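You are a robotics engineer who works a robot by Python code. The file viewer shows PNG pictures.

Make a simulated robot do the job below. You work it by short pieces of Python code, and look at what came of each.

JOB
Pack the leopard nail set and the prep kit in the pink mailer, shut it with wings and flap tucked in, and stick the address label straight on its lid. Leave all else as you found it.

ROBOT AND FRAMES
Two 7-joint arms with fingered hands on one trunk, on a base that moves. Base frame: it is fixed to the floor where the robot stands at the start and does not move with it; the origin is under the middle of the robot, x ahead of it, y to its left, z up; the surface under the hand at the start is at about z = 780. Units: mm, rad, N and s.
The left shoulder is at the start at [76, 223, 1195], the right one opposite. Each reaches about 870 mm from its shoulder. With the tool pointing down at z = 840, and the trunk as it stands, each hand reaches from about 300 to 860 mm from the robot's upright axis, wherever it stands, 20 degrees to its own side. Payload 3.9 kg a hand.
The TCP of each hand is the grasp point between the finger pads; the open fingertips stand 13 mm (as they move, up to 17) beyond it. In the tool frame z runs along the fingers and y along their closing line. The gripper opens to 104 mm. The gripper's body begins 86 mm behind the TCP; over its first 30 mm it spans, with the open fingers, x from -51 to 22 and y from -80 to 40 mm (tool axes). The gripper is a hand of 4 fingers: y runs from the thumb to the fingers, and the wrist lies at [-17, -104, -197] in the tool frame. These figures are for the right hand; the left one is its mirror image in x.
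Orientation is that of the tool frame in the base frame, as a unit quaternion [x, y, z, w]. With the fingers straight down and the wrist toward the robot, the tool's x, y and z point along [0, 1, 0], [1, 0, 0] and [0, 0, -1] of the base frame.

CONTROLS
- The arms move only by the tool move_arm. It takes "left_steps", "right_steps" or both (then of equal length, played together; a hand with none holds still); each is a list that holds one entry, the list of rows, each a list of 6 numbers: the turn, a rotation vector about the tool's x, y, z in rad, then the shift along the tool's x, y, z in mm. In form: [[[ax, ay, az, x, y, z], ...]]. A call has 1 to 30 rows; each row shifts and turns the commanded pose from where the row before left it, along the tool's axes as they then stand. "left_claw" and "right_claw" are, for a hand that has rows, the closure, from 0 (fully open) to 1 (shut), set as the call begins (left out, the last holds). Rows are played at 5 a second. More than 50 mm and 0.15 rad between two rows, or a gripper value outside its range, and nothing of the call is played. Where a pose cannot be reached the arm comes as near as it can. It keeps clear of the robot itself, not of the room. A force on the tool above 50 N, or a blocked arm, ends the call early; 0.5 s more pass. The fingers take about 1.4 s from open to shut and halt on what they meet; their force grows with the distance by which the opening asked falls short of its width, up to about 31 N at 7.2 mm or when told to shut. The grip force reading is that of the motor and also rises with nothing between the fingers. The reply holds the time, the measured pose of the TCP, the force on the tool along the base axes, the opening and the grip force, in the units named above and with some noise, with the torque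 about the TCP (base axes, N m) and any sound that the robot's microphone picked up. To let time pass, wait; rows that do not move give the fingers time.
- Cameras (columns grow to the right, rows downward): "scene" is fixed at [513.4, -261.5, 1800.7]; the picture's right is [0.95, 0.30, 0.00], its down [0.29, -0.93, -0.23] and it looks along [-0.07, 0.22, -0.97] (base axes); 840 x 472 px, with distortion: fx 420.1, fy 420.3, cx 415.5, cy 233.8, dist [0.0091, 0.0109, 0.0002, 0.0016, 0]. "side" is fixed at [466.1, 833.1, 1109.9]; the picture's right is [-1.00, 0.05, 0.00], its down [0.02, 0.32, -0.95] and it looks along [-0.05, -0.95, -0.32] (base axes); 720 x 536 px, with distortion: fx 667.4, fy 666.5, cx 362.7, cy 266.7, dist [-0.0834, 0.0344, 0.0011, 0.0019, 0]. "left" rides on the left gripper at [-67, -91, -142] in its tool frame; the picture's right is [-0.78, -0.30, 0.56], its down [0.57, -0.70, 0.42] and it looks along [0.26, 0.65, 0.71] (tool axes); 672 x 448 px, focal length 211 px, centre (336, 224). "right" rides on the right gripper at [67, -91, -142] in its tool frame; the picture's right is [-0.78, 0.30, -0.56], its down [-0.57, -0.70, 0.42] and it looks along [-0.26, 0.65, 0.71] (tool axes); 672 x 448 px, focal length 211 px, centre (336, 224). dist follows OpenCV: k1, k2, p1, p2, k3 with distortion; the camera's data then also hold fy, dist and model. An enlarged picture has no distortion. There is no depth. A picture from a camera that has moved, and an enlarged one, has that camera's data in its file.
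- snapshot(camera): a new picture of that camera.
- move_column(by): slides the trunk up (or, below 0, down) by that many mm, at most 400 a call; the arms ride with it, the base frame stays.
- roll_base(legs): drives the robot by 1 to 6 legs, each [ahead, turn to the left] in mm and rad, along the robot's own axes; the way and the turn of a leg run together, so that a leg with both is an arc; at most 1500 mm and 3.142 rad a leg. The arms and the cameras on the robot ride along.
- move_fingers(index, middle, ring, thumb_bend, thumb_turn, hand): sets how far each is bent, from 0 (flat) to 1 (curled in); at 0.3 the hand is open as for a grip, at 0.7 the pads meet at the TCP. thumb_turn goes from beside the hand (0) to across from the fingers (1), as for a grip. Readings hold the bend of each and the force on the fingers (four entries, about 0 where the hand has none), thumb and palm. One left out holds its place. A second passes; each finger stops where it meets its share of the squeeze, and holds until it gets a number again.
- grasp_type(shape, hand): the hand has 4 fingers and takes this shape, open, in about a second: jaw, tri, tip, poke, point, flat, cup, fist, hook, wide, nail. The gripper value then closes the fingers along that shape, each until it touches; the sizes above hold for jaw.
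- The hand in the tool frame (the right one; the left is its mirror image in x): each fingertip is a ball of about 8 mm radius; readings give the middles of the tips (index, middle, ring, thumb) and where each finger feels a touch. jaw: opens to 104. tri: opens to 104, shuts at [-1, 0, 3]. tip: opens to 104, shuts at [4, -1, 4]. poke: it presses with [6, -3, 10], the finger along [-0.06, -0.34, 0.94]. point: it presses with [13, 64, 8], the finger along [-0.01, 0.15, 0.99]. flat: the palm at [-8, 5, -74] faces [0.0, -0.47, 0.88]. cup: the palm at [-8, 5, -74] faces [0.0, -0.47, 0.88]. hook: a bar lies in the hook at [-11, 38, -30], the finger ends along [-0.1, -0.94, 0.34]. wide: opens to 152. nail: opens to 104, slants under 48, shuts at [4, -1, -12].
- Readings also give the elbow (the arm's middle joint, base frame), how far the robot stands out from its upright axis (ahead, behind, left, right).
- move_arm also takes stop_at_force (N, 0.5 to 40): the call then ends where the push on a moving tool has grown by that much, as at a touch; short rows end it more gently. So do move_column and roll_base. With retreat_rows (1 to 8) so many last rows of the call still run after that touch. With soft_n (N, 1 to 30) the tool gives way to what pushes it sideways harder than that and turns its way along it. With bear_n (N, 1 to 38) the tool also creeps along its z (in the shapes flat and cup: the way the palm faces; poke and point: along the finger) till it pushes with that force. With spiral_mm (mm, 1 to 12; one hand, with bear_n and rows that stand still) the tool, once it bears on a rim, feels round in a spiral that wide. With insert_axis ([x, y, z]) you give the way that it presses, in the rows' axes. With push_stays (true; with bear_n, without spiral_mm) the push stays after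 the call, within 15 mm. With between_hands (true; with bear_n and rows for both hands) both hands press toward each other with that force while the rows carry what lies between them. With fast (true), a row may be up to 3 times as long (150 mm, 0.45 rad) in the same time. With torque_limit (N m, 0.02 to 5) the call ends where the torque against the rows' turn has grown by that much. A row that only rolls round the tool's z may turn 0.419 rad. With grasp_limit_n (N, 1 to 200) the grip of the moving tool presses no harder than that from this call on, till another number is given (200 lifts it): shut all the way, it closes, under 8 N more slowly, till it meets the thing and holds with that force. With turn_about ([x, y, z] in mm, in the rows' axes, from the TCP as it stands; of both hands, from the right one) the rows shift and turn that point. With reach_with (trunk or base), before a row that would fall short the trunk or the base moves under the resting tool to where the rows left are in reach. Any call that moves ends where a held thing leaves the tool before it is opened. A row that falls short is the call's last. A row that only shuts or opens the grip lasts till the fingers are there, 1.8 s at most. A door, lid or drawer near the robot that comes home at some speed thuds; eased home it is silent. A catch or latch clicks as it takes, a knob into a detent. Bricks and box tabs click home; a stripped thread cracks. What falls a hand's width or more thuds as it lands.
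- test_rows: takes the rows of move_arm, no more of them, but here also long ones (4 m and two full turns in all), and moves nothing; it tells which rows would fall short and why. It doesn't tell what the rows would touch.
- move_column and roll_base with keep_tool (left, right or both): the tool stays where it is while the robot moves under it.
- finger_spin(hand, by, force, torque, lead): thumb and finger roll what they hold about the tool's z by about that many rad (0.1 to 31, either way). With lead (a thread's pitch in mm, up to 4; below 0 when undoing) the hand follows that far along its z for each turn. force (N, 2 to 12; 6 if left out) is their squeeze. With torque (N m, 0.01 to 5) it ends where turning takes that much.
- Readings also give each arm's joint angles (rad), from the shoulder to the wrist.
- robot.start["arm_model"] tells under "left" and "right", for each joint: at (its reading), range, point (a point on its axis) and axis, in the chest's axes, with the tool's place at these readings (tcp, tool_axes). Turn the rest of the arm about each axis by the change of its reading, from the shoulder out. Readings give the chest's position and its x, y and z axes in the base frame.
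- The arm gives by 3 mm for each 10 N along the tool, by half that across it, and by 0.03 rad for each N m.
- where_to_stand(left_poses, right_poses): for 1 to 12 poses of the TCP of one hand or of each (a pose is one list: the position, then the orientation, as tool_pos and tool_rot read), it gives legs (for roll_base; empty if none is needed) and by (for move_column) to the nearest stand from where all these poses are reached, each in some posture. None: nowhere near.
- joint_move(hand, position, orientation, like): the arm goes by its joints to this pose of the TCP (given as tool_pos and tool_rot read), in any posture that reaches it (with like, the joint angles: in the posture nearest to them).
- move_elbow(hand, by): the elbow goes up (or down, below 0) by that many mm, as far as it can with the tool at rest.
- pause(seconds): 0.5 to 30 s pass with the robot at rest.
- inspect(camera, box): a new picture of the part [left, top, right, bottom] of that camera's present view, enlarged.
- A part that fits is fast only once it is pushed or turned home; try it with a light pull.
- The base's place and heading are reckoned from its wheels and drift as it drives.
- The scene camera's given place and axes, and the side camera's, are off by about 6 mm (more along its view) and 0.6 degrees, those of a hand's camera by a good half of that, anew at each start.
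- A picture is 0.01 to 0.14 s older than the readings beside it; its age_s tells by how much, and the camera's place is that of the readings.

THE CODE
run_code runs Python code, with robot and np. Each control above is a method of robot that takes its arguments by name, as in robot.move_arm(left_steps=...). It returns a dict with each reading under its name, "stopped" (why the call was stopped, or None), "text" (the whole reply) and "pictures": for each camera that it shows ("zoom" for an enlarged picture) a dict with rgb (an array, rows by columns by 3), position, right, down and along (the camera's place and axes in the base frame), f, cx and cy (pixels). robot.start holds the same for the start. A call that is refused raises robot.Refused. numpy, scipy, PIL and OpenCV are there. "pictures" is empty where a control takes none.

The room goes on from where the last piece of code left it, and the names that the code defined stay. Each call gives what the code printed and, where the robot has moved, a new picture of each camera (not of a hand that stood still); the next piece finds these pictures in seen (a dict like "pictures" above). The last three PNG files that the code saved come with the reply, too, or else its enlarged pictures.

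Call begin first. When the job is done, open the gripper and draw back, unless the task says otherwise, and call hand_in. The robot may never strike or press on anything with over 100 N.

Request:
begin()

```text
The code runs in /workdir/runs/start0.
time_s: 0.0
left_tool_pos: [485.0, 143.8, 1014.7]
left_tool_rot: [0.707, 0.707, 0.0, 0.0]
left_force: [0.1, -0.4, -0.4]
left_wrist_torque: [-0.01, 0.0, 0.01]
left_grip_width: 103.9
left_grasp_force: 0.0
left_shape: jaw
left_bend: [0.3, 0.3, 0.3, 0.3, 0.98]
left_finger forces: [0.0, 0.0, 0.0, 0.1, 0.0, 0.0]
left_fingertips: [[-12.8, 59.1, 2.4], [10.9, 60.1, 4.4], [34.7, 59.4, -0.4], [-1.0, -59.8, 1.2]]
left_joint angles: [0.321, 0.059, -0.332, 2.321, -0.106, -1.995, 0.372]
left_elbow: [189.5, 221.2, 929.1]
right_tool_pos: [480.9, -249.6, 1018.1]
right_tool_rot: [0.707, 0.707, 0.0, 0.0]
right_force: [0.5, -0.3, -0.5]
right_wrist_torque: [0.0, 0.0, -0.01]
right_grip_width: 103.5
right_grasp_force: 0.0
right_shape: jaw
right_bend: [0.3, 0.3, 0.3, 0.3, 0.98]
right_finger forces: [0.1, 0.0, 0.0, 0.0, 0.1, 0.0]
right_fingertips: [[12.4, 58.8, 2.8], [-10.9, 60.2, 3.6], [-34.8, 58.5, -0.6], [-1.2, -60.2, 1.7]]
right_joint angles: [0.234, 0.332, -0.047, 2.41, 0.267, -1.95, 0.342]
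right_elbow: [170.7, -311.2, 936.9]
trunk travel left (down, up): [-647.0, 293.0]
robot x, y, heading: [-1.4, 0.9, -0.002]
stands out: [562.0, 235.0, 292.0, 374.0]
chest position: [-0.1, -0.8, 1194.2]
chest axes: [[1.0, 0.0, -0.0001], [0.0, 1.0, 0.0], [0.0001, 0.0, 1.0]]
at 0 s; pictures: scene, right, left, side
```

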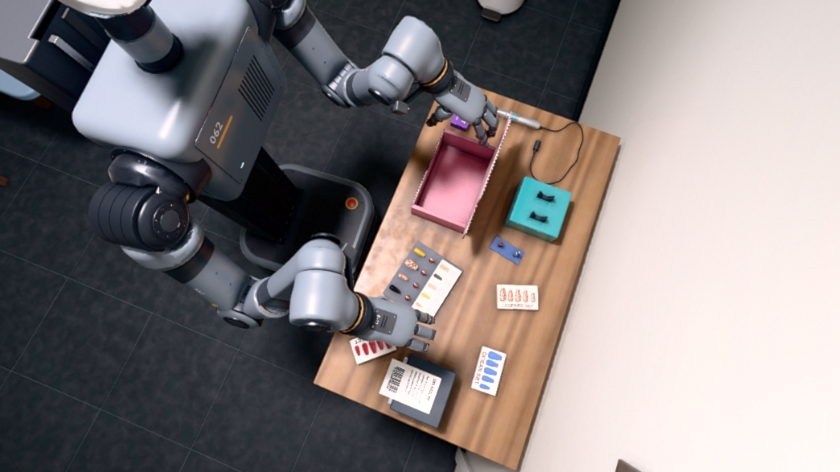

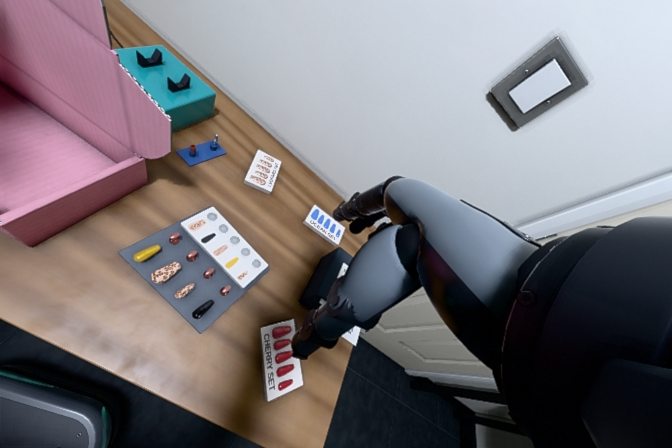

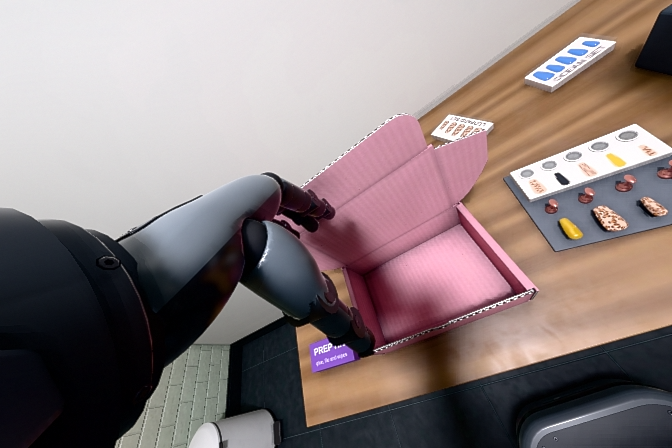

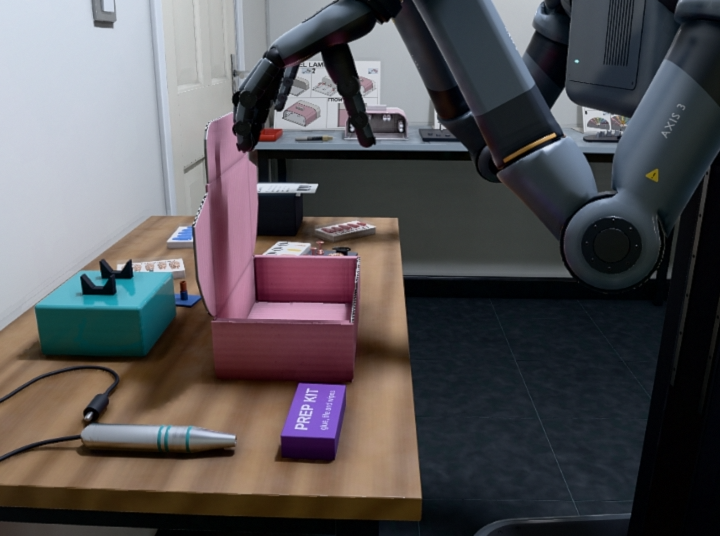

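```python
import numpy as np, cv2
from PIL import Image
print(robot.start.keys())
for k,v in robot.start['pictures'].items():
    print(k,{a:(b if a!='rgb' else b.shape) for a,b in v.items()})
print(robot.start['arm_model'])
r=robot.inspect(camera='scene',box=[390,80,590,260])
r=robot.inspect(camera='scene',box=[330,300,530,450])
r=robot.inspect(camera='side',box=[150,90,400,400])
```

```text
dict_keys(['stopped', 'text', 'time_s', 'left_tool_pos', 'left_tool_rot', 'left_force', 'left_wrist_torque', 'left_grip_width', 'left_grasp_force', 'left_shape', 'left_bend', 'left_finger forces', 'left_fingertips', 'left_joint angles', 'left_elbow', 'right_tool_pos', 'right_tool_rot', 'right_force', 'right_wrist_torque', 'right_grip_width', 'right_grasp_force', 'right_shape', 'right_bend', 'right_finger forces', 'right_fingertips', 'right_joint angles', 'right_elbow', 'trunk travel left (down, up)', 'robot x, y, heading', 'stands out', 'chest position', 'chest axes', 'pictures', 'arm_model'])
scene {'position': array([ 513.4, -261.5, 1800.7]), 'right': array([0.9533, 0.302 , 0.    ]), 'down': array([ 0.2941, -0.9285, -0.2266]), 'along': array([-0.0684,  0.216 , -0.974 ]), 'f': 420.1, 'cx': 415.5, 'cy': 233.8, 'fy': 420.3, 'dist': array([0.0091, 0.0109, 0.0002, 0.0016, 0.    ]), 'model': 'radial', 'age_s': 0.023, 'rgb': (472, 840, 3)}
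right {'position': array([ 389.5, -182.5, 1159.1]), 'right': array([ 0.2976, -0.7748,  0.5578]), 'down': array([-0.7019, -0.5736, -0.4223]), 'along': array([ 0.6472, -0.2659, -0.7145]), 'f': 210.8, 'cx': 336.0, 'cy': 224.0, 'age_s': 0.027, 'rgb': (448, 672, 3)}
left {'position': array([ 394.9,   78.4, 1156.8]), 'right': array([-0.2946, -0.7766, -0.5569]), 'down': array([-0.7015,  0.5715, -0.4259]), 'along': array([ 0.649 ,  0.2652, -0.713 ]), 'f': 210.8, 'cx': 336.0, 'cy': 224.0, 'age_s': 0.023, 'rgb': (448, 672, 3)}
side {'position': array([ 466.1,  833.1, 1109.9]), 'right': array([-0.9987,  0.0519,  0.    ]), 'down': array([ 0.0164,  0.316 , -0.9486]), 'along': array([-0.0492, -0.9473, -0.3165]), 'f': 667.4, 'cx': 362.7, 'cy': 266.7, 'fy': 666.5, 'dist': array([-0.0834,  0.0344,  0.0011,  0.0019,  0.    ]), 'model': 'radial', 'age_s': 0.014, 'rgb': (536, 720, 3)}
{'left': {'at': [0.32062, 0.05899, -0.33074, 2.32076, -0.10647, -1.99526, 0.37176], 'range': [[-1.15192, 2.96706], [-0.40143, 2.56563], [-2.56563, 2.56563], [0.03491, 2.51327], [-2.86234, 2.86234], [-2.00713, 2.00713], [-3.00197, 3.00197]], 'point': [[69.8, 153.6, 0.1], [76.3, 222.8, 1.1], [102.9, 226.6, -81.4], [190.9, 223.4, -266.1], [262.2, 179.9, -189.9], [379.7, 160.5, 18.2], [412.8, 160.5, -25.7]], 'axis': [[0.0, -0.9554, -0.2955], [0.949, -0.0931, 0.3013], [-0.3063, -0.0443, 0.9509], [-0.3794, -0.9105, -0.1646], [-0.4301, 0.331, -0.8399], [-0.2902, -0.9317, -0.2186], [-0.602, 0.0001, 0.7985]], 'slides': [False, False, False, False, False, False, False], 'tcp': [484.2, 143.7, -178.3], 'tool_axes': [[0.0001, 1.0, 0.0], [1.0, -0.0001, 0.0002], [0.0002, 0.0, -1.0]]}, 'right': {'at': [0.2344, 0.33161, -0.04695, 2.41047, 0.26616, -1.95023, 0.34226], 'range': [[-1.15192, 2.96706], [-0.40143, 2.56563], [-2.56563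, 2.56563], [0.03491, 2.51327], [-2.86234, 2.86234], [-2.00713, 2.00713], [-3.00197, 3.00197]], 'point': [[69.8, -153.5, 0.1], [74.6, -222.8, 0.6], [94.8, -250.4, -79.1], [170.7, -311.3, -259.1], [248.8, -281.1, -183.1], [375.7, -266.8, 19.9], [408.7, -266.8, -24.0]], 'axis': [[0.0, -0.9553, 0.2956], [-0.9726, -0.0686, -0.222], [0.2323, -0.3175, -0.9194], [0.0383, -0.9415, 0.3348], [0.4761, 0.3118, 0.8223], [0.2681, -0.942, 0.202], [0.6017, 0.0, -0.7987]], 'slides': [False, False, False, False, False, False, False], 'tcp': [480.1, -250.0, -176.7], 'tool_axes': [[0.0, 1.0, 0.0], [1.0, 0.0, -0.0002], [-0.0002, 0.0, -1.0]]}}
at 0 s; pictures: 002_zoom.png, 003_zoom.png, 004_zoom.png
```

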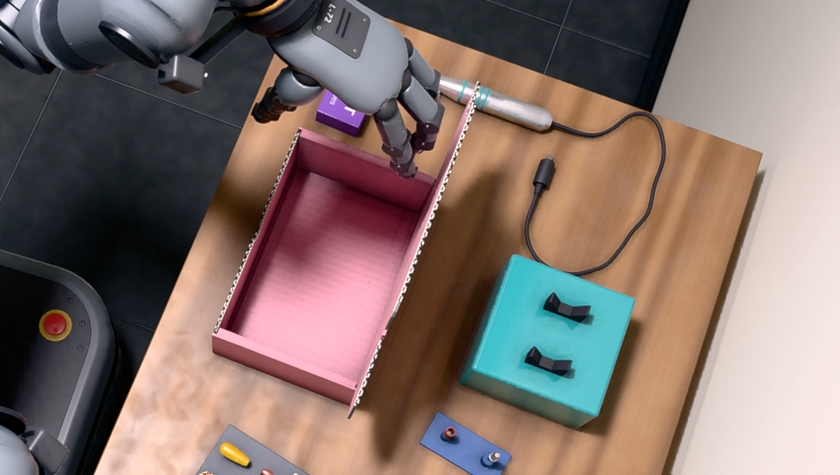

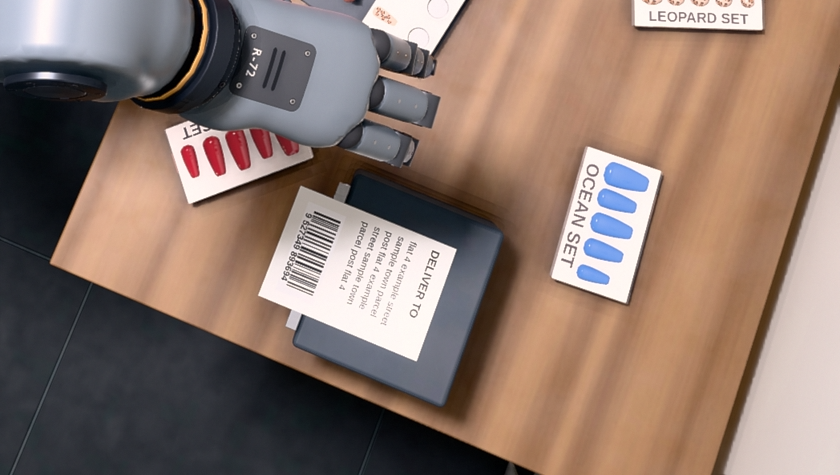

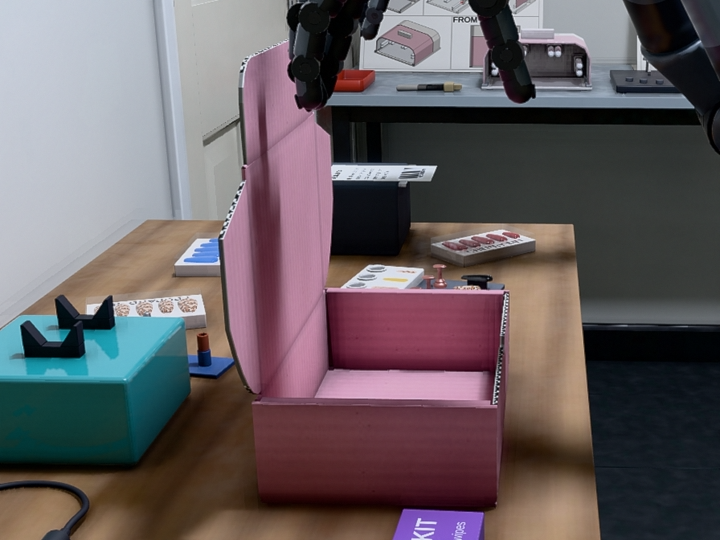

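```python
from scipy.spatial.transform import Rotation as Rot
np.set_printoptions(precision=2,suppress=True,linewidth=160)
S0=robot.start['pictures']
def Kd(c):
    K=np.array([[c['f'],0,c['cx']],[0,c.get('fy',c['f']),c['cy']],[0,0,1.]])
    d=np.array(c.get('dist',np.zeros(5)),float)
    return K,d
def ray(c,u,v):
    K,d=Kd(c)
    p=cv2.undistortPoints(np.array([[[u,v]]],float),K,d)[0,0]
    r=p[0]*c['right']+p[1]*c['down']+c['along']
    return np.array(c['position'],float),r/np.linalg.norm(r)
def onz(c,u,v,z):
    o,r=ray(c,u,v); return o+r*(z-o[2])/r[2]
def onplane(c,u,v,p0,n):
    o,r=ray(c,u,v); n=np.array(n,float); return o+r*((np.array(p0)-o)@n)/(r@n)
def proj(c,P):
    P=np.atleast_2d(np.array(P,float))-c['position']
    Q=np.stack([P@c['right'],P@c['down'],P@c['along']],1)
    K,d=Kd(c)
    return cv2.projectPoints(Q,np.zeros(3),np.zeros(3),K,d)[0][:,0]
def tri(*obs):
    A=np.zeros((3,3));b=np.zeros(3);rs=[]
    for c,u,v in obs:
        o,r=ray(c,u,v);M=np.eye(3)-np.outer(r,r);A+=M;b+=M@o;rs.append((o,M))
    P=np.linalg.solve(A,b)
    return P,[round(float(np.linalg.norm(M@(P-o))),1) for o,M in rs]
def zoom(cam,box):
    return robot.inspect(camera=cam,box=list(box))['pictures']['zoom']
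Z1=zoom('left',[290,90,560,380])
Z2=zoom('right',[0,0,240,260])
Z3=zoom('side',[230,160,400,270])
for z in (Z1,Z2,Z3): print({a:(b if a!='rgb' else b.shape) for a,b in z.items()})
```

```text
{'position': array([ 394.9,   78.4, 1156.8]), 'right': array([-0.29, -0.78, -0.56]), 'down': array([-0.7 ,  0.57, -0.43]), 'along': array([ 0.65,  0.27, -0.71]), 'f': 325.6, 'cx': 198.5, 'cy': 207.0, 'age_s': 0.023, 'rgb': (448, 672, 3)}
{'position': array([ 389.5, -182.5, 1159.1]), 'right': array([ 0.3 , -0.77,  0.56]), 'down': array([-0.7 , -0.57, -0.42]), 'along': array([ 0.65, -0.27, -0.71]), 'f': 363.2, 'cx': 579.0, 'cy': 386.0, 'age_s': 0.027, 'rgb': (448, 672, 3)}
{'position': array([ 466.1,  833.1, 1109.9]), 'right': array([-1.  ,  0.05,  0.  ]), 'down': array([ 0.02,  0.32, -0.95]), 'along': array([-0.05, -0.95, -0.32]), 'f': 2809.5, 'cx': 562.5, 'cy': 489.4, 'age_s': 0.014, 'rgb': (540, 720, 3)}
at 0 s; pictures: 005_zoom.png, 006_zoom.png, 007_zoom.png
```

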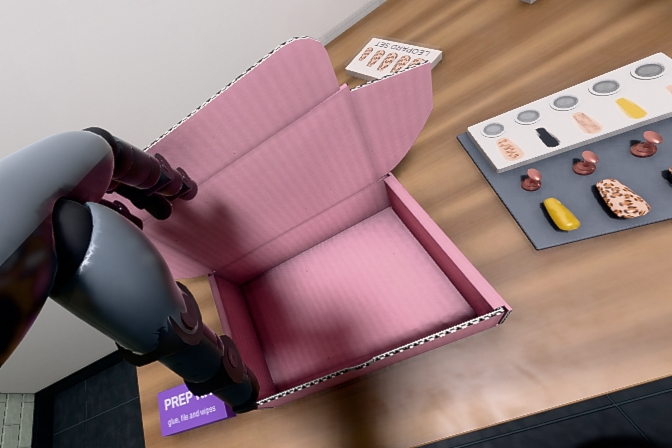

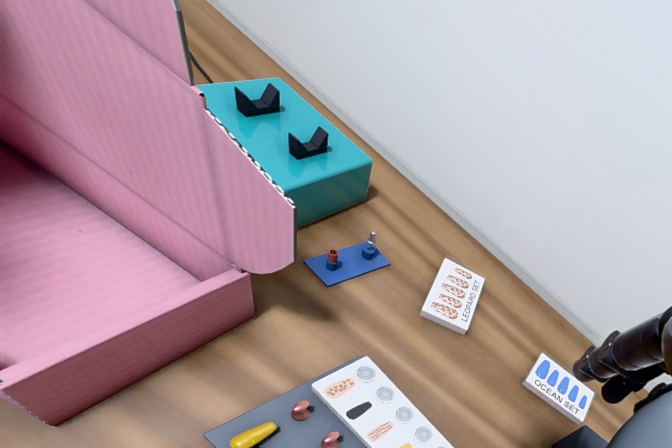

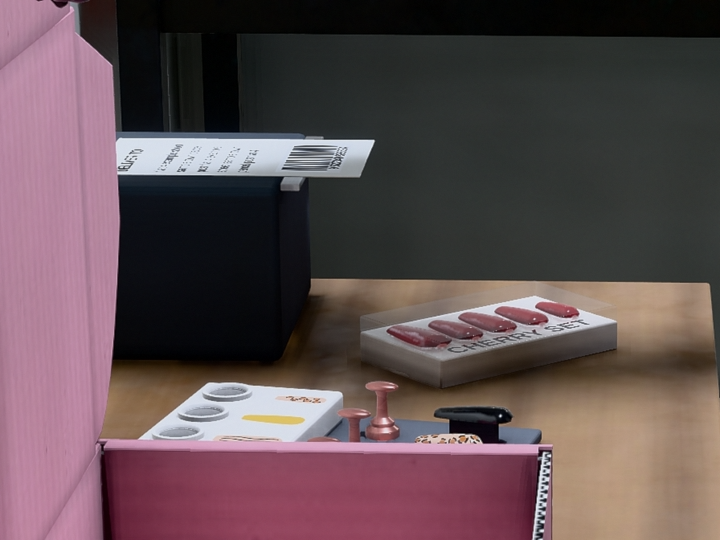

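```python
ZS=zoom('scene',[390,80,590,260]); ZD=zoom('side',[150,90,400,400]); ZP=zoom('scene',[330,300,530,450])
print('rim near-left (x-,y+)',tri((ZS,300,129),(ZD,497,404),(Z1,258,405)))
print('rim near-right(x-,y-)',tri((ZS,213,334),(ZD,508,291),(Z1,510,309),(Z2,0,381)))
print('rim far-right(x+,y-)',tri((ZS,357,391),(ZD,326,289),(Z1,391,175),(Z2,250,274)))
print('rim far-left(x+,y+)',tri((ZS,436,177),(ZD,254,401),(Z1,210,274)))
print('bot near-right',tri((ZS,213,351),(Z2,52,425)))
print('bot far-right',tri((ZS,352,406),(Z2,254,318)))
for p in [(258,503),(497,505)]: print(onz(ZD,*p,780))
print('label', tri((ZP,302,186),(Z3,361,177)),tri((ZP,259,294),(Z3,375,139)))
for p in [(302,186),(259,294),(417,360),(456,249)]: print(onz(ZP,*p,860))
print('table',[onz(S0['scene'],*p,780) for p in [(314,382),(620,138),(518,470)]])
print('leopard',[onz(S0['scene'],*p,790) for p in [(497,284),(538,285),(538,310),(497,309)]])
print('prep',[onz(S0['side'],*p,800) for p in [(298,383),(346,385),(335,439),(280,436)]], [onz(S0['side'],*p,780) for p in [(281,459),(335,461)]])
```

```text
rim near-left (x-,y+) (array([440.49, 219.16, 847.56]), [8.0, 3.4, 5.7])
rim near-right(x-,y-) (array([424.36,   9.47, 848.24]), [7.2, 2.9, 4.1, 1.8])
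rim far-right(x+,y-) (array([560.92,  -2.27, 846.87]), [6.3, 4.5, 4.0, 4.0])
rim far-left(x+,y+) (array([577.17, 213.85, 849.96]), [9.4, 7.1, 3.6])
bot near-right (array([419.49,   6.9 , 791.36]), [3.8, 3.8])
bot far-right (array([558.13,  -2.75, 783.42]), [2.8, 2.8])
[587.76 208.19 780.  ]
[443.91 218.19 780.  ]
label (array([ 487.08, -329.81,  861.19]), [3.3, 3.3]) (array([ 481.77, -403.66,  862.52]), [3.6, 3.6])
[ 483.71 -330.    860.  ]
[ 478.09 -404.15  860.  ]
[ 590.36 -411.58  860.  ]
[ 594.78 -337.33  860.  ]
table [array([ 324.39, -439.59,  780.  ]), array([874.31, 372.21, 780.  ]), array([ 816.27, -474.44,  780.  ])]
leopard [array([666.19, -96.18, 790.  ]), array([760.26, -68.78, 790.  ]), array([ 774.27, -126.2 ,  790.  ]), array([ 681.5 , -153.32,  790.  ])]
prep [array([498.78, 256.98, 800.  ]), array([452.58, 263.16, 800.  ]), array([464.37, 355.6 , 800.  ]), array([510.29, 349.05, 800.  ])] [array([510.09, 353.01, 780.  ]), array([464.72, 357.88, 780.  ])]
at 0 s; pictures: 008_zoom.png, 009_zoom.png, 010_zoom.png
```

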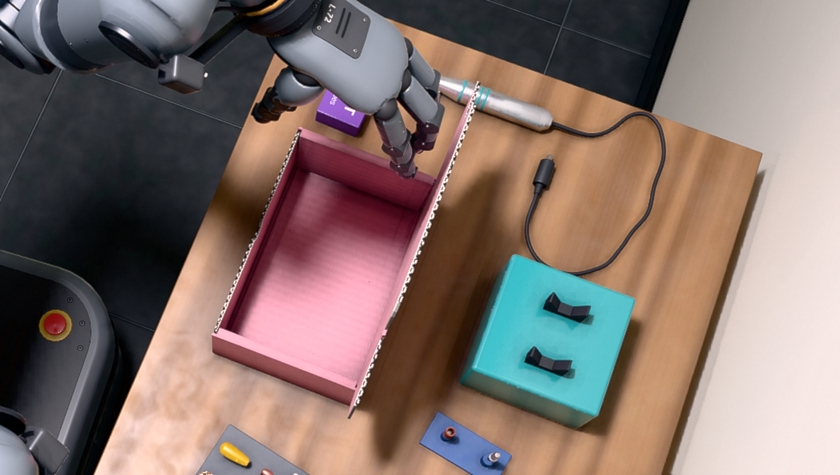

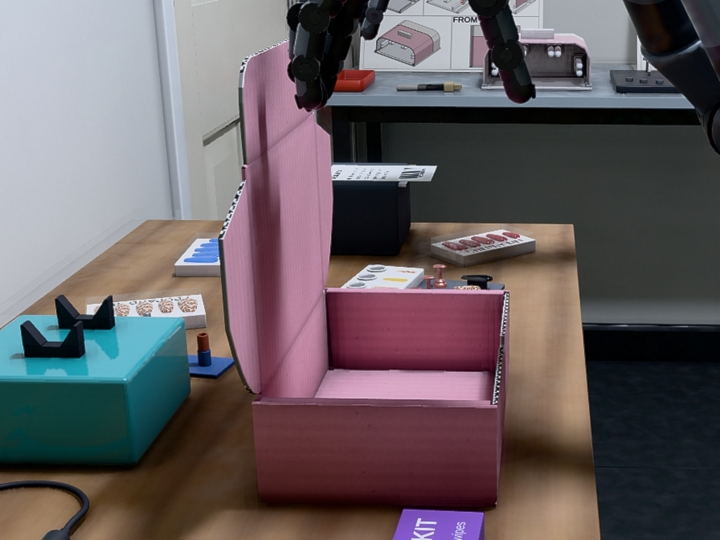

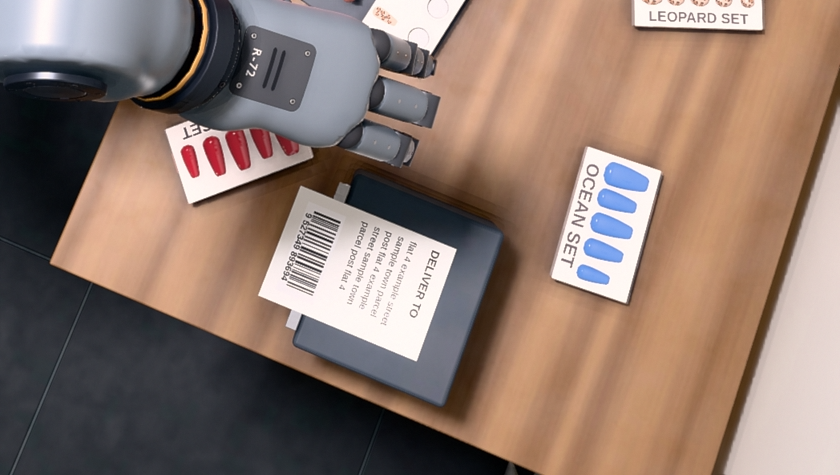

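```python
ST={}
def upd(r):
    for k,v in r.items():
        if k not in('pictures','text'): ST[k]=v
    return r
upd(robot.start)
def pose(h): return np.array(ST[h+'_tool_pos'],float),Rot.from_quat(ST[h+'_tool_rot']).as_matrix()
R0=np.array([[0,1,0],[1,0,0],[0,0,-1.]])
def Rz(d): return Rot.from_euler('z',d,degrees=True).as_matrix()
def Rx(d): return Rot.from_euler('x',d,degrees=True).as_matrix()
def Ry(d): return Rot.from_euler('y',d,degrees=True).as_matrix()
def down(yaw): return Rz(yaw)@R0
CMD={h:pose(h) for h in('left','right')}
for h in CMD: CMD[h]=(CMD[h][0],R0.copy())
def interp(a,b,n):
    (p0,Ra),(p1,Rb)=a,b
    rv=Rot.from_matrix(Ra.T@Rb).as_rotvec()
    return [(p0+(np.array(p1,float)-p0)*k/n,Ra@Rot.from_rotvec(rv*k/n).as_matrix()) for k in range(1,n+1)]
def nsteps(a,b,step,astep):
    return max(1,int(np.ceil(np.linalg.norm(np.array(b[0],float)-a[0])/step-1e-6)),int(np.ceil(np.linalg.norm(Rot.from_matrix(a[1].T@b[1]).as_rotvec())/astep-1e-6)))
def rows_of(a,seq):
    rows=[];p,R=a
    for q,Q in seq:
        rows.append([float(x) for x in list(Rot.from_matrix(R.T@Q).as_rotvec())+list(R.T@(np.array(q,float)-p))]);p,R=np.array(q,float),Q
    return rows
def show(hs=('left','right'),r=None):
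    for h in hs:
        p,R=pose(h)
        print(h,'p',p,'err',p-CMD[h][0],'aerr',np.degrees(Rot.from_matrix(R@CMD[h][1].T).as_rotvec()).round(1),'F',ST[h+'_force'],'w',ST[h+'_grip_width'],'g',ST[h+'_grasp_force'],'ff',ST[h+'_finger forces'])
    if ST.get('stopped'): print('STOPPED',ST['stopped'])
LAST={}
def play(seqs,verbose=True,**kw):
    n=max(len(s) for s in seqs.values())
    seqs={h:list(s)+[s[-1]]*(n-len(s)) for h,s in seqs.items()}
    for i in range(0,n,30):
        a={h+'_steps':[rows_of(CMD[h],s[i:i+30])] for h,s in seqs.items()}
        r=upd(robot.move_arm(**a,**kw)); LAST['r']=r
        for h,s in seqs.items():
            CMD[h]=(np.array(s[i:i+30][-1][0],float),s[i:i+30][-1][1])
            if r['stopped'] or 'bear_n' in kw or 'soft_n' in kw: CMD[h]=pose(h)
        for l in r['text'].split('\n'):
            if any(w in l for w in('sound','short','click','thud','heard')): print('  >>',l)
        if r['stopped']: break
    if verbose: show(seqs.keys())
    return r
def go(left=None,right=None,step=35,astep=0.12,hold=0,verbose=True,**kw):
    tg={h:t for h,t in(('left',left),('right',right)) if t is not None}
    tg={h:(np.array(t[0],float),CMD[h][1] if t[1] is None else t[1]) for h,t in tg.items()}
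    n=max(nsteps(CMD[h],t,step,astep) for h,t in tg.items())
    return play({h:interp(CMD[h],t,n)+[t]*hold for h,t in tg.items()},verbose=verbose,**kw)
def rel(h,d,**kw): return go(**{h:(CMD[h][0]+np.array(d,float),None)},**kw)
def test(h,*tg):
    r=robot.test_rows(**{h+'_steps':[rows_of(CMD[h],tg)]}); print(r['text'][:600]); return r
def snap(c): return robot.snapshot(camera=c)['pictures'][c]
test('right',([720,-111,950],down(106)),([720,-111,800],down(106)))
test('right',([500,70,1000],down(86)),([500,70,810],down(86)))
test('left',([485,305,950],down(-5)),([485,305,800],down(-5)))
test('left',([505,155,1000],down(-94)),([505,155,810],down(-94)))
r=go(left=([470,300,1000],down(0)),right=([640,-200,1000],down(30)))
print(r['text'])
```

```text
right hand would fall short: row 1, 2 (row 1: the arm is stretched; short by 23.0 mm and 0.14 rad; no clear posture reaches the last pose from here; it does with the base 100.0 mm ahead and 0.0 to the left and the trunk moved by -150.0; with reach_with the robot looks for a place from which the rows are in reach)
right fingertips at the last pose, as now bent (base frame): [[691.0, -58.0, 796.0], [713.0, -51.0, 795.0], [737.0, -45.0, 799.0], [736.0, -169.0, 798.0]]
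every row is in reach
right fingertips at the last pose, as now bent (base frame): [[491.0, 129.0, 806.0], [514.0, 129.0, 805.0], [538.0, 126.0, 809.0], [495.0, 10.0, 808.0]]
every row is in reach
left fingertips at the last pose, as now bent (base frame): [[542.0, 288.0, 798.0], [545.0, 311.0, 797.0], [547.0, 334.0, 801.0], [425.0, 310.0, 800.0]]
every row is in reach
left fingertips at the last pose, as now bent (base frame): [[488.0, 97.0, 808.0], [511.0, 94.0, 807.0], [535.0, 93.0, 811.0], [509.0, 215.0, 810.0]]
left p [ 469.1  299.9 1000.3] err [-0.9 -0.1  0.3] aerr [0. 0. 0.] F [-0.3, -0.1, 0.6] w 103.9 g 0.1 ff [0.1, 0.0, 0.0, 0.0, 0.0, 0.1]
right p [ 639.1 -201.4  999.9] err [-0.9 -1.4 -0.1] aerr [-0.   0.2 -0.2] F [0.4, 0.3, 0.3] w 103.5 g 0.2 ff [0.0, 0.0, 0.1, 0.0, 0.0, 0.0]
time_s: 1.6
left_tool_pos: [469.1, 299.9, 1000.3]
left_tool_rot: [0.707, 0.707, 0.0, 0.0]
left_force: [-0.3, -0.1, 0.6]
left_wrist_torque: [0.02, 0.01, 0.02]
left_grip_width: 103.9
left_grasp_force: 0.1
left_shape: jaw
left_bend: [0.3, 0.3, 0.3, 0.3, 0.98]
left_finger forces: [0.1, 0.0, 0.0, 0.0, 0.0, 0.1]
left_fingertips: [[-12.8, 59.1, 2.4], [10.9, 60.1, 4.4], [34.7, 59.4, -0.4], [-1.0, -59.8, 1.2]]
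left_joint angles: [0.157, 0.265, 0.119, 2.409, 0.283, -1.913, 0.157]
left_elbow: [149.6, 300.8, 925.1]
right_tool_pos: [639.1, -201.4, 999.9]
right_tool_rot: [0.501, 0.865, -0.001, -0.001]
right_force: [0.4, 0.3, 0.3]
right_wrist_torque: [0.02, -0.02, 0.0]
right_grip_width: 103.5
right_grasp_force: 0.2
right_shape: jaw
right_bend: [0.3, 0.3, 0.3, 0.3, 0.98]
right_finger forces: [0.0, 0.0, 0.1, 0.0, 0.0, 0.0]
right_fingertips: [[12.4, 58.8, 2.8], [-10.9, 60.2, 3.6], [-34.6, 60.3, 0.5], [-1.2, -60.2, 1.7]]
right_joint angles: [0.618, 0.377, -0.079, 1.758, 0.623, -1.644, -0.087]
right_elbow: [273.9, -304.7, 995.6]
left joints allow a turn about the tool's z of: [4.014, -1.047]
right joints allow a turn about the tool's z of: [2.094, -1.92]
trunk travel left (down, up): [-647.0, 293.0]
robot x, y, heading: [-1.4, 0.9, -0.002]
stands out: [723.0, 235.0, 360.0, 373.0]
chest position: [-0.6, -1.2, 1194.5]
chest axes: [[1.0, 0.0, 0.0003], [0.0, 1.0, 0.0004], [-0.0003, -0.0004, 1.0]]
at 2 s; pictures: scene, right, left, side
```

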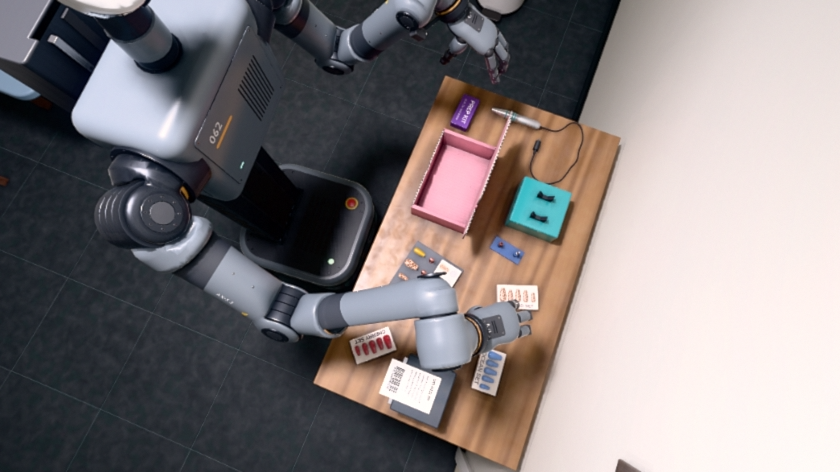

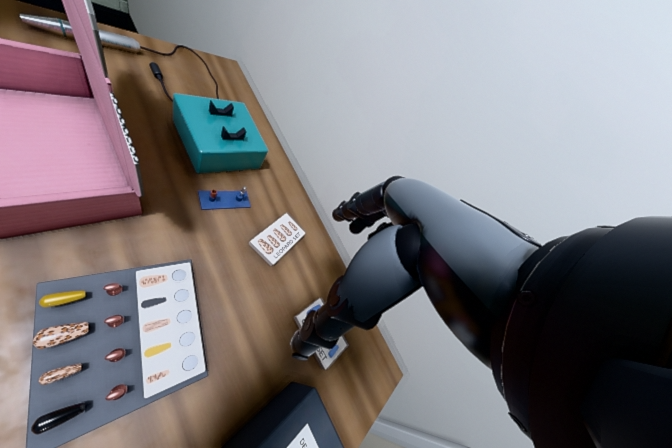

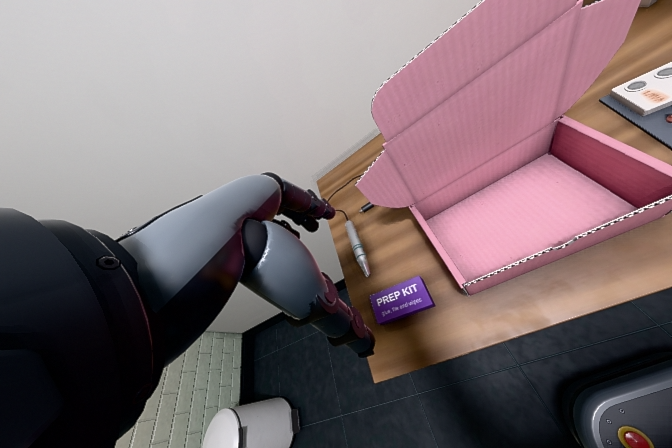

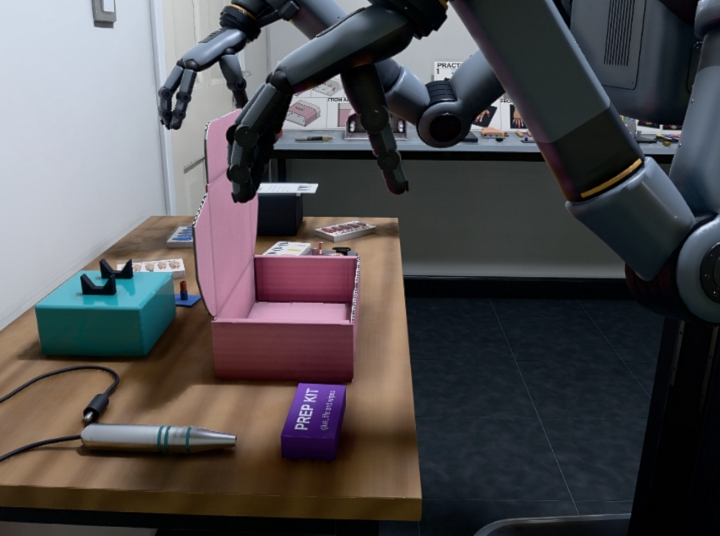

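```python
S1=dict(seen)
A1=zoom('left',[345,250,465,330])
A2=zoom('right',[220,200,340,280])
A3=zoom('scene',[430,85,535,145])
```

```text
at 2 s; pictures: 017_zoom.png, 018_zoom.png, 019_zoom.png
```

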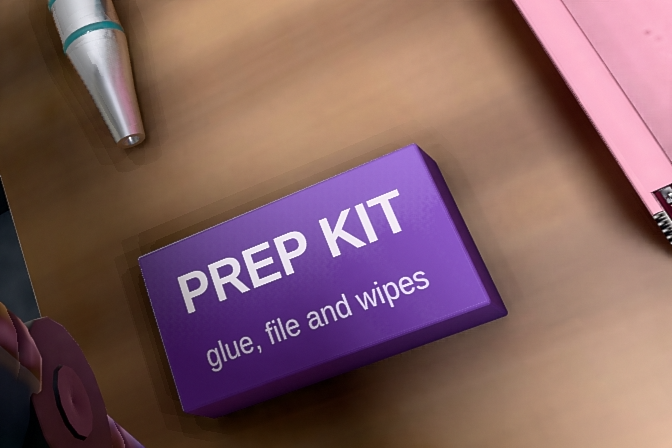

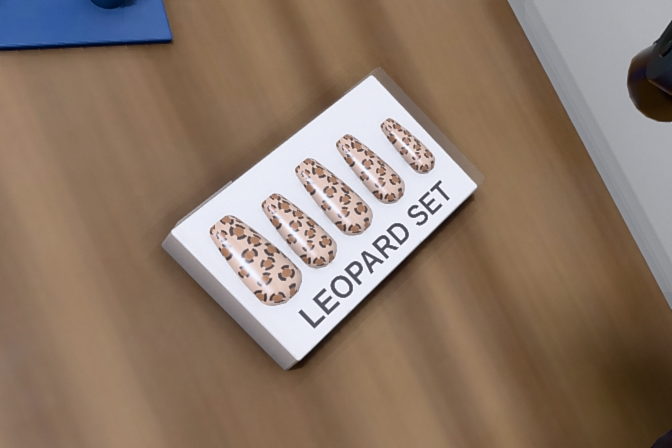

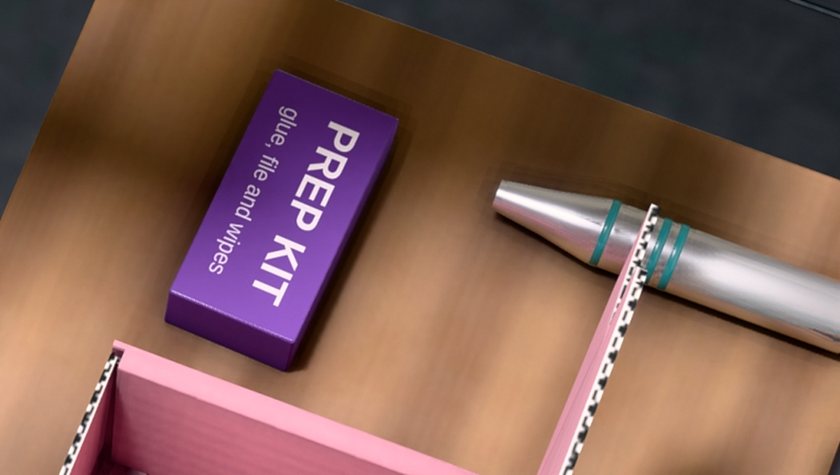

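```python
A4=zoom('scene',[465,265,570,325])
A5=zoom('side',[100,235,220,325])
A6=zoom('side',[250,360,390,470])
```

```text
at 2 s; pictures: 020_zoom.png, 021_zoom.png, 022_zoom.png
```

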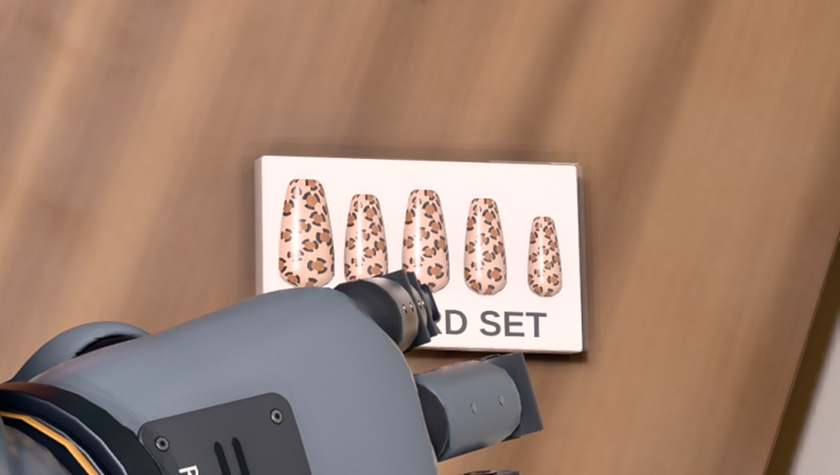

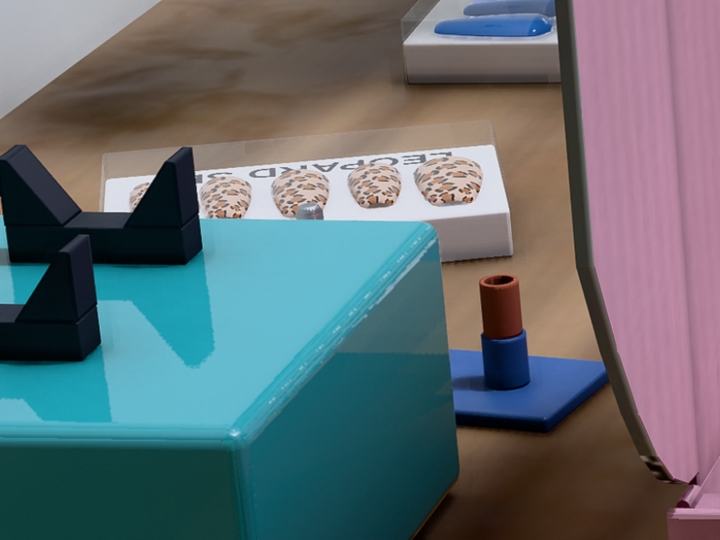

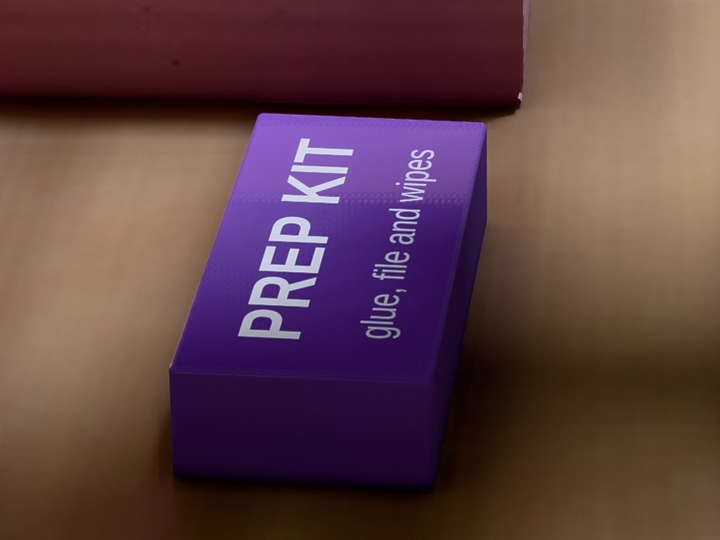

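```python
pk=[((139,257),(399,119),(170,371)),((416,143),(293,342),(259,113)),((491,301),(169,291),(486,123)),((184,412),(277,69),(432,380))]
for a,b,c in pk: print(tri((A1,*a),(A3,*b),(A6,*c)), onz(A1,*a,804),onz(A3,*b,804),onz(A6,*c,804))
print('bottom',onz(A1,508,315,780),onz(A3,165,321,780),tri((A1,508,315),(A3,165,321)))
lp=[((171,232),(262,156),(509,211)),((372,75),(576,166),None),((477,187),(582,351),(105,179)),((297,361),None,(495,145))]
for a,b,c in lp:
    o=[(A2,*a)]+([(A4,*b)] if b else [])+([(A5,*c)] if c else [])
    print(tri(*o),onz(A2,*a,793))
print(tri((A2,162,244),(A4,255,160),(A5,512,255)))
print('cover',tri((A2,380,66),(A4,584,163)),tri((A2,485,178),(A5,102,154)))
print(robot.where_to_stand(right_poses=[[720,-111,800]+list(Rot.from_matrix(down(106)).as_quat()),[720,-111,950]+list(Rot.from_matrix(down(106)).as_quat())])['text'])
test('right',([720,-111,950],down(16)),([720,-111,800],down(16)))
```

```text
(array([503.97, 354.  , 804.93]), [3.7, 8.6, 5.4]) [508.18 354.05 804.  ] [495.35 354.07 804.  ] [509.15 355.16 804.  ]
(array([492.34, 265.81, 805.79]), [3.3, 8.3, 5.3]) [496.41 266.27 804.  ] [484.05 265.71 804.  ] [497.6 264.8 804. ]
(array([448.67, 271.14, 805.27]), [4.0, 8.4, 4.6]) [453.06 271.85 804.  ] [440.22 270.96 804.  ] [453.11 271.16 804.  ]
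(array([460.05, 359.46, 805.04]), [3.9, 8.4, 4.8]) [464.32 360.11 804.  ] [451.56 359.6  804.  ] [464.7 360.2 804. ]
bottom [453.44 272.66 780.  ] [440.31 272.82 780.  ] (array([445.64, 268.01, 795.82]), [5.3, 5.3])
(array([ 672.65, -100.55,  796.1 ]), [3.4, 6.5, 7.0]) [ 672.81 -103.19  793.  ]
(array([757.21, -77.23, 801.31]), [3.5, 3.5]) [763.57 -78.09 793.  ]
(array([ 778.52, -127.61,  796.06]), [4.4, 6.2, 8.4]) [ 777.44 -130.96  793.  ]
(array([ 690.25, -155.37,  795.68]), [4.3, 4.3]) [ 686.72 -155.62  793.  ]
(array([ 672.86, -100.35,  784.65]), [3.2, 6.6, 7.0])
cover (array([757.87, -76.9 , 807.25]), [3.7, 3.7]) (array([ 782.89, -129.73,  801.64]), [5.4, 5.4])
legs: [[225.0, 0.0]]
by: 0.0
every row is in reach
right fingertips at the last pose, as now bent (base frame): [[773.0, -84.0, 796.0], [780.0, -106.0, 795.0], [787.0, -129.0, 799.0], [662.0, -128.0, 798.0]]
at 2 s; pictures: scene, side
```

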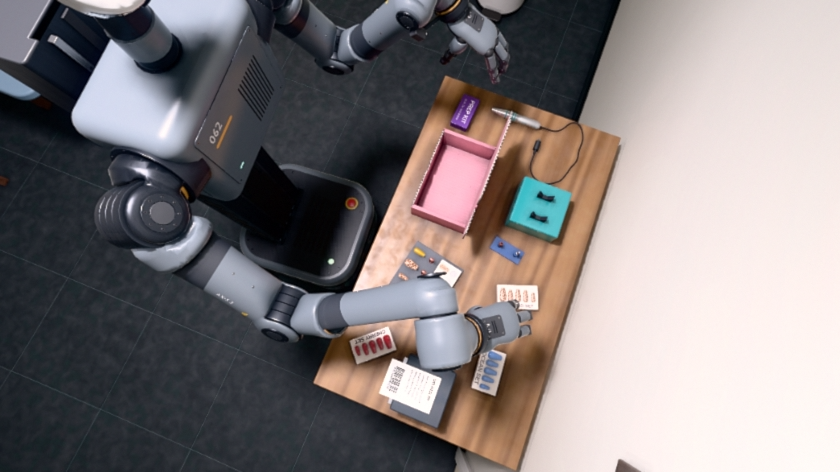

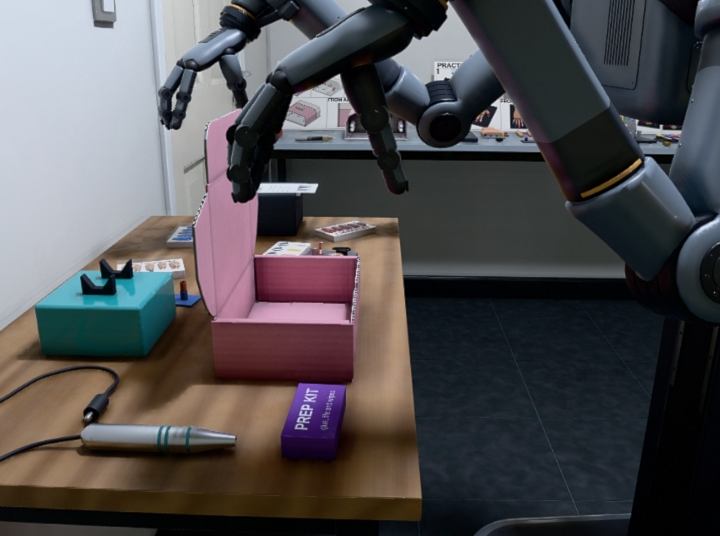

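```python
AM=robot.start['arm_model']
def fk(h,q):
    m=AM[h];R=np.eye(3);t=np.zeros(3);pts=[]
    for i in range(7):
        a=np.array(m['axis'][i]);p=np.array(m['point'][i])
        pts.append(R@p+t)
        Ri=Rot.from_rotvec(a/np.linalg.norm(a)*(q[i]-m['at'][i])).as_matrix()
        t=R@(p-Ri@p)+t;R=R@Ri
    return R@np.array(m['tcp'])+t,R@np.array(m['tool_axes']).T,np.array(pts)
for h in('left','right'):
    p,R,pts=fk(h,ST[h+'_joint angles']);print(p+ST['chest position'],ST[h+'_tool_pos'],(pts+ST['chest position'])[[1,3,5]])
print('base front',tri((S1['scene'],352,203),(S1['left'],641,410)))
for z in(150,250): print([onz(S1['scene'],*p,z) for p in[(374,205),(350,280),(352,203)]])
print('table edge',[onz(S1['scene'],*p,780)+[12,0,0] for p in[(314,382),(446,76),(620,138)]])
zoom('left',[400,280,672,448]);zoom('scene',[230,140,430,300]);
```

```text
[ 468.2   298.95 1001.31] [469.1, 299.9, 1000.3] [[  72.44  221.84 1194.84]
 [ 146.91  298.59  924.48]
 [ 363.49  316.21 1197.66]]
[ 639.28 -201.31 1000.01] [639.1, -201.4, 999.9] [[  81.14 -223.04 1198.21]
 [ 272.51 -306.5   995.92]
 [ 557.45 -267.84 1196.76]]
base front (array([194.45,  90.77, 388.44]), [25.8, 25.8])
[array([198.63, 168.7 , 150.  ]), array([ 208.06, -151.07,  150.  ]), array([109.71, 149.52, 150.  ])]
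[array([217.69, 142.64, 250.  ]), array([ 226.55, -157.76,  250.  ]), array([134.17, 124.62, 250.  ])]
table edge [array([ 336.39, -439.59,  780.  ]), array([399.38, 411.13, 780.  ]), array([886.31, 372.21, 780.  ])]
at 2 s; pictures: 026_zoom.png, 027_zoom.png
```

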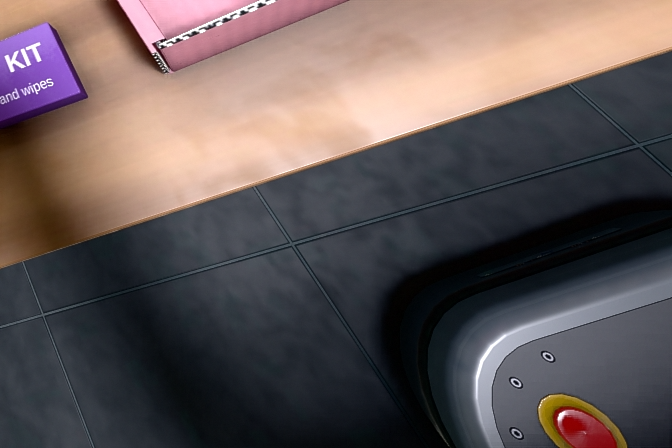

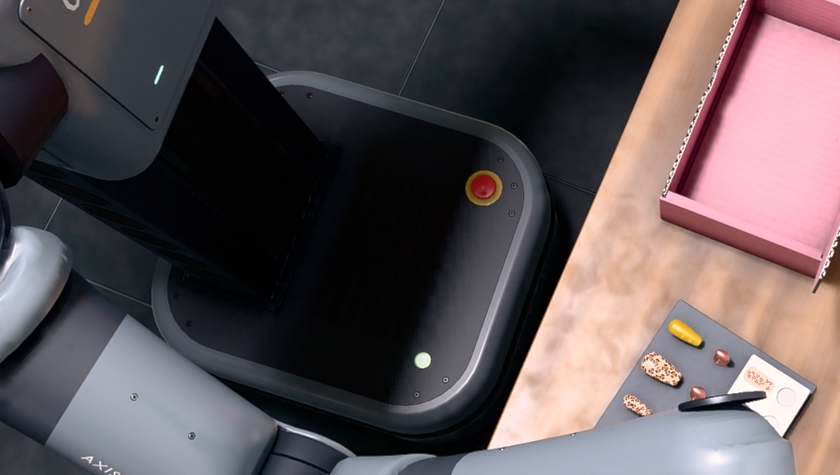

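```python
B1=zoom('left',[340,70,672,310])
B2=zoom('right',[0,0,250,250])
B3=zoom('side',[180,230,380,390])
```

```text
at 2 s; pictures: 028_zoom.png, 029_zoom.png, 030_zoom.png
```

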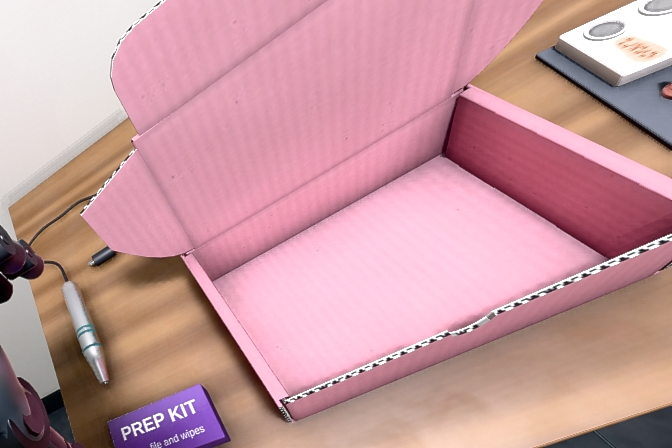

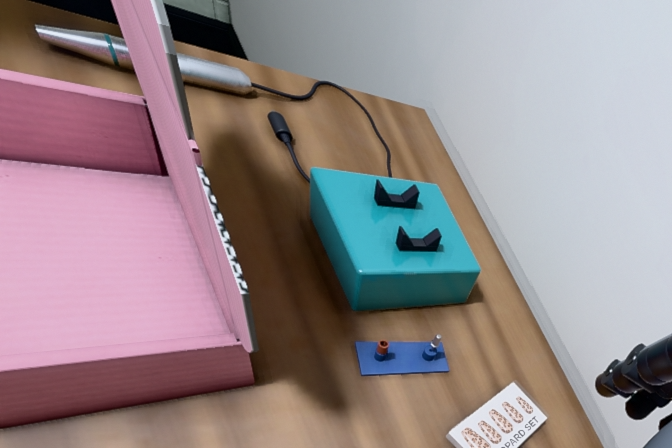

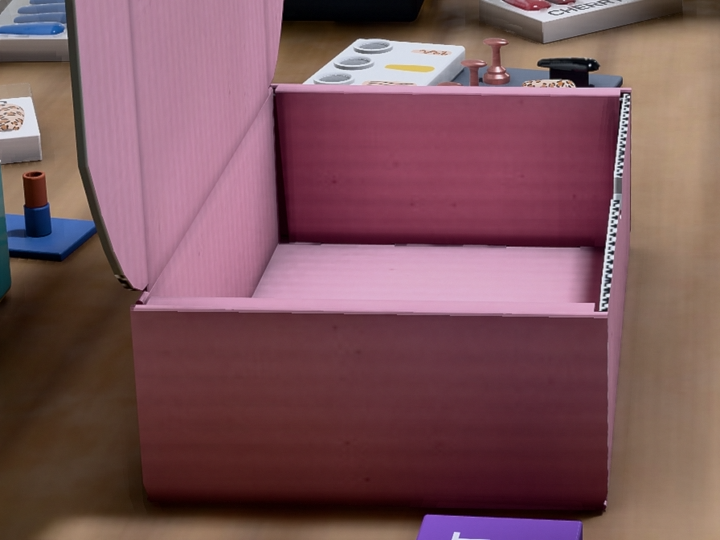

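```python
NL=tri((B1,279,408),(B3,608,317));print('NL',NL)
FL=tri((B1,181,256),(B3,132,310));print('FL',FL)
FR=tri((B1,468,85),(B3,272,85),(B2,241,346),(Z2,250,274),(Z1,391,175));print('FR',FR)
NR=tri((B3,631,88),(Z1,510,309),(Z2,0,381));print('NR',NR)
print('NLbot',tri((B1,293,422),(B3,606,512)),'FRbot',tri((B2,255,383),(Z2,254,318)))
print('floor FR',tri((B1,443,155),(B3,279,243),(Z1,391,207)))
print('floor FL',tri((B1,213,280),(B2,168,176),(Z1,241,284)))
print('lid top L',tri((B1,133,139),(ZD,244,167)),'wing L tip',tri((B1,82,212),(ZD,220,238)),'wing L root',tri((B1,136,150),(ZD,244,181)))
print('lid top R',tri((Z1,345,84),(Z2,200,92),(B2,195,143)),'wing R tip',tri((Z1,431,63),(Z2,295,206),(B2,246,292)),'root',tri((Z1,351,90),(Z2,205,110),(B2,200,167)))
```

```text
NL (array([443.66, 228.8 , 848.1 ]), [0.3, 0.3])
FL (array([583.61, 217.34, 847.94]), [1.1, 1.1])
FR (array([564.07,  -3.16, 844.39]), [3.5, 4.8, 5.5, 3.0, 3.5])
NR (array([426.52,   9.7 , 848.08]), [1.3, 2.3, 2.2])
NLbot (array([444.87, 225.66, 782.29]), [0.2, 0.2]) FRbot (array([564.27,   0.44, 772.53]), [0.7, 0.7])
floor FR (array([563.85,   9.68, 786.82]), [1.4, 1.7, 0.4])
floor FL (array([579.35, 203.61, 785.37]), [2.3, 3.8, 1.7])
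lid top L (array([580.67, 204.5 , 983.03]), [1.7, 1.7]) wing L tip (array([586.02, 256.46, 956.76]), [1.6, 1.6]) wing L root (array([580.68, 206.19, 975.31]), [2.0, 2.0])
lid top R (array([565.18,  11.44, 976.87]), [3.6, 2.2, 1.4]) wing R tip (array([560.64, -43.41, 949.16]), [2.3, 1.0, 1.6]) root (array([564.6 ,   8.99, 968.38]), [4.1, 2.2, 2.1])
at 2 s; pictures: none, as the robot has not moved
```

```python
print('drill tip',tri((A1,130,143),(S1['side'],236,441)))
BC=np.array([505,113,0.]);BY=-4.5
def B(u,v,z): return BC+Rz(BY)@np.array([u,v,0.])+[0,0,z]
def toB(p): q=Rz(-BY)@(np.array(p,float)-BC); return q
def tips(h):
    p,R=pose(h); return p+np.array(ST[h+'_fingertips'])@R.T
r=go(left=([479.7,305,860],down(-7.4)),left_claw=0.36,hold=3)
print(tips('left'))
```

```text
drill tip (array([547.16, 345.04, 793.04]), [0.9, 0.9])
left p [479.6 305.1 860.9] err [-0.1  0.1  0.9] aerr [ 0.2 -0.  -0.1] F [0.2, 0.1, -0.1] w 68.2 g 0.2 ff [0.1, 0.0, 0.0, 0.1, 0.0, 0.0]
[[519.05 288.39 857.26]
 [521.59 310.65 857.12]
 [525.11 332.67 860.59]
 [438.37 311.38 857.61]]
at 3 s; pictures: scene, left, side
```

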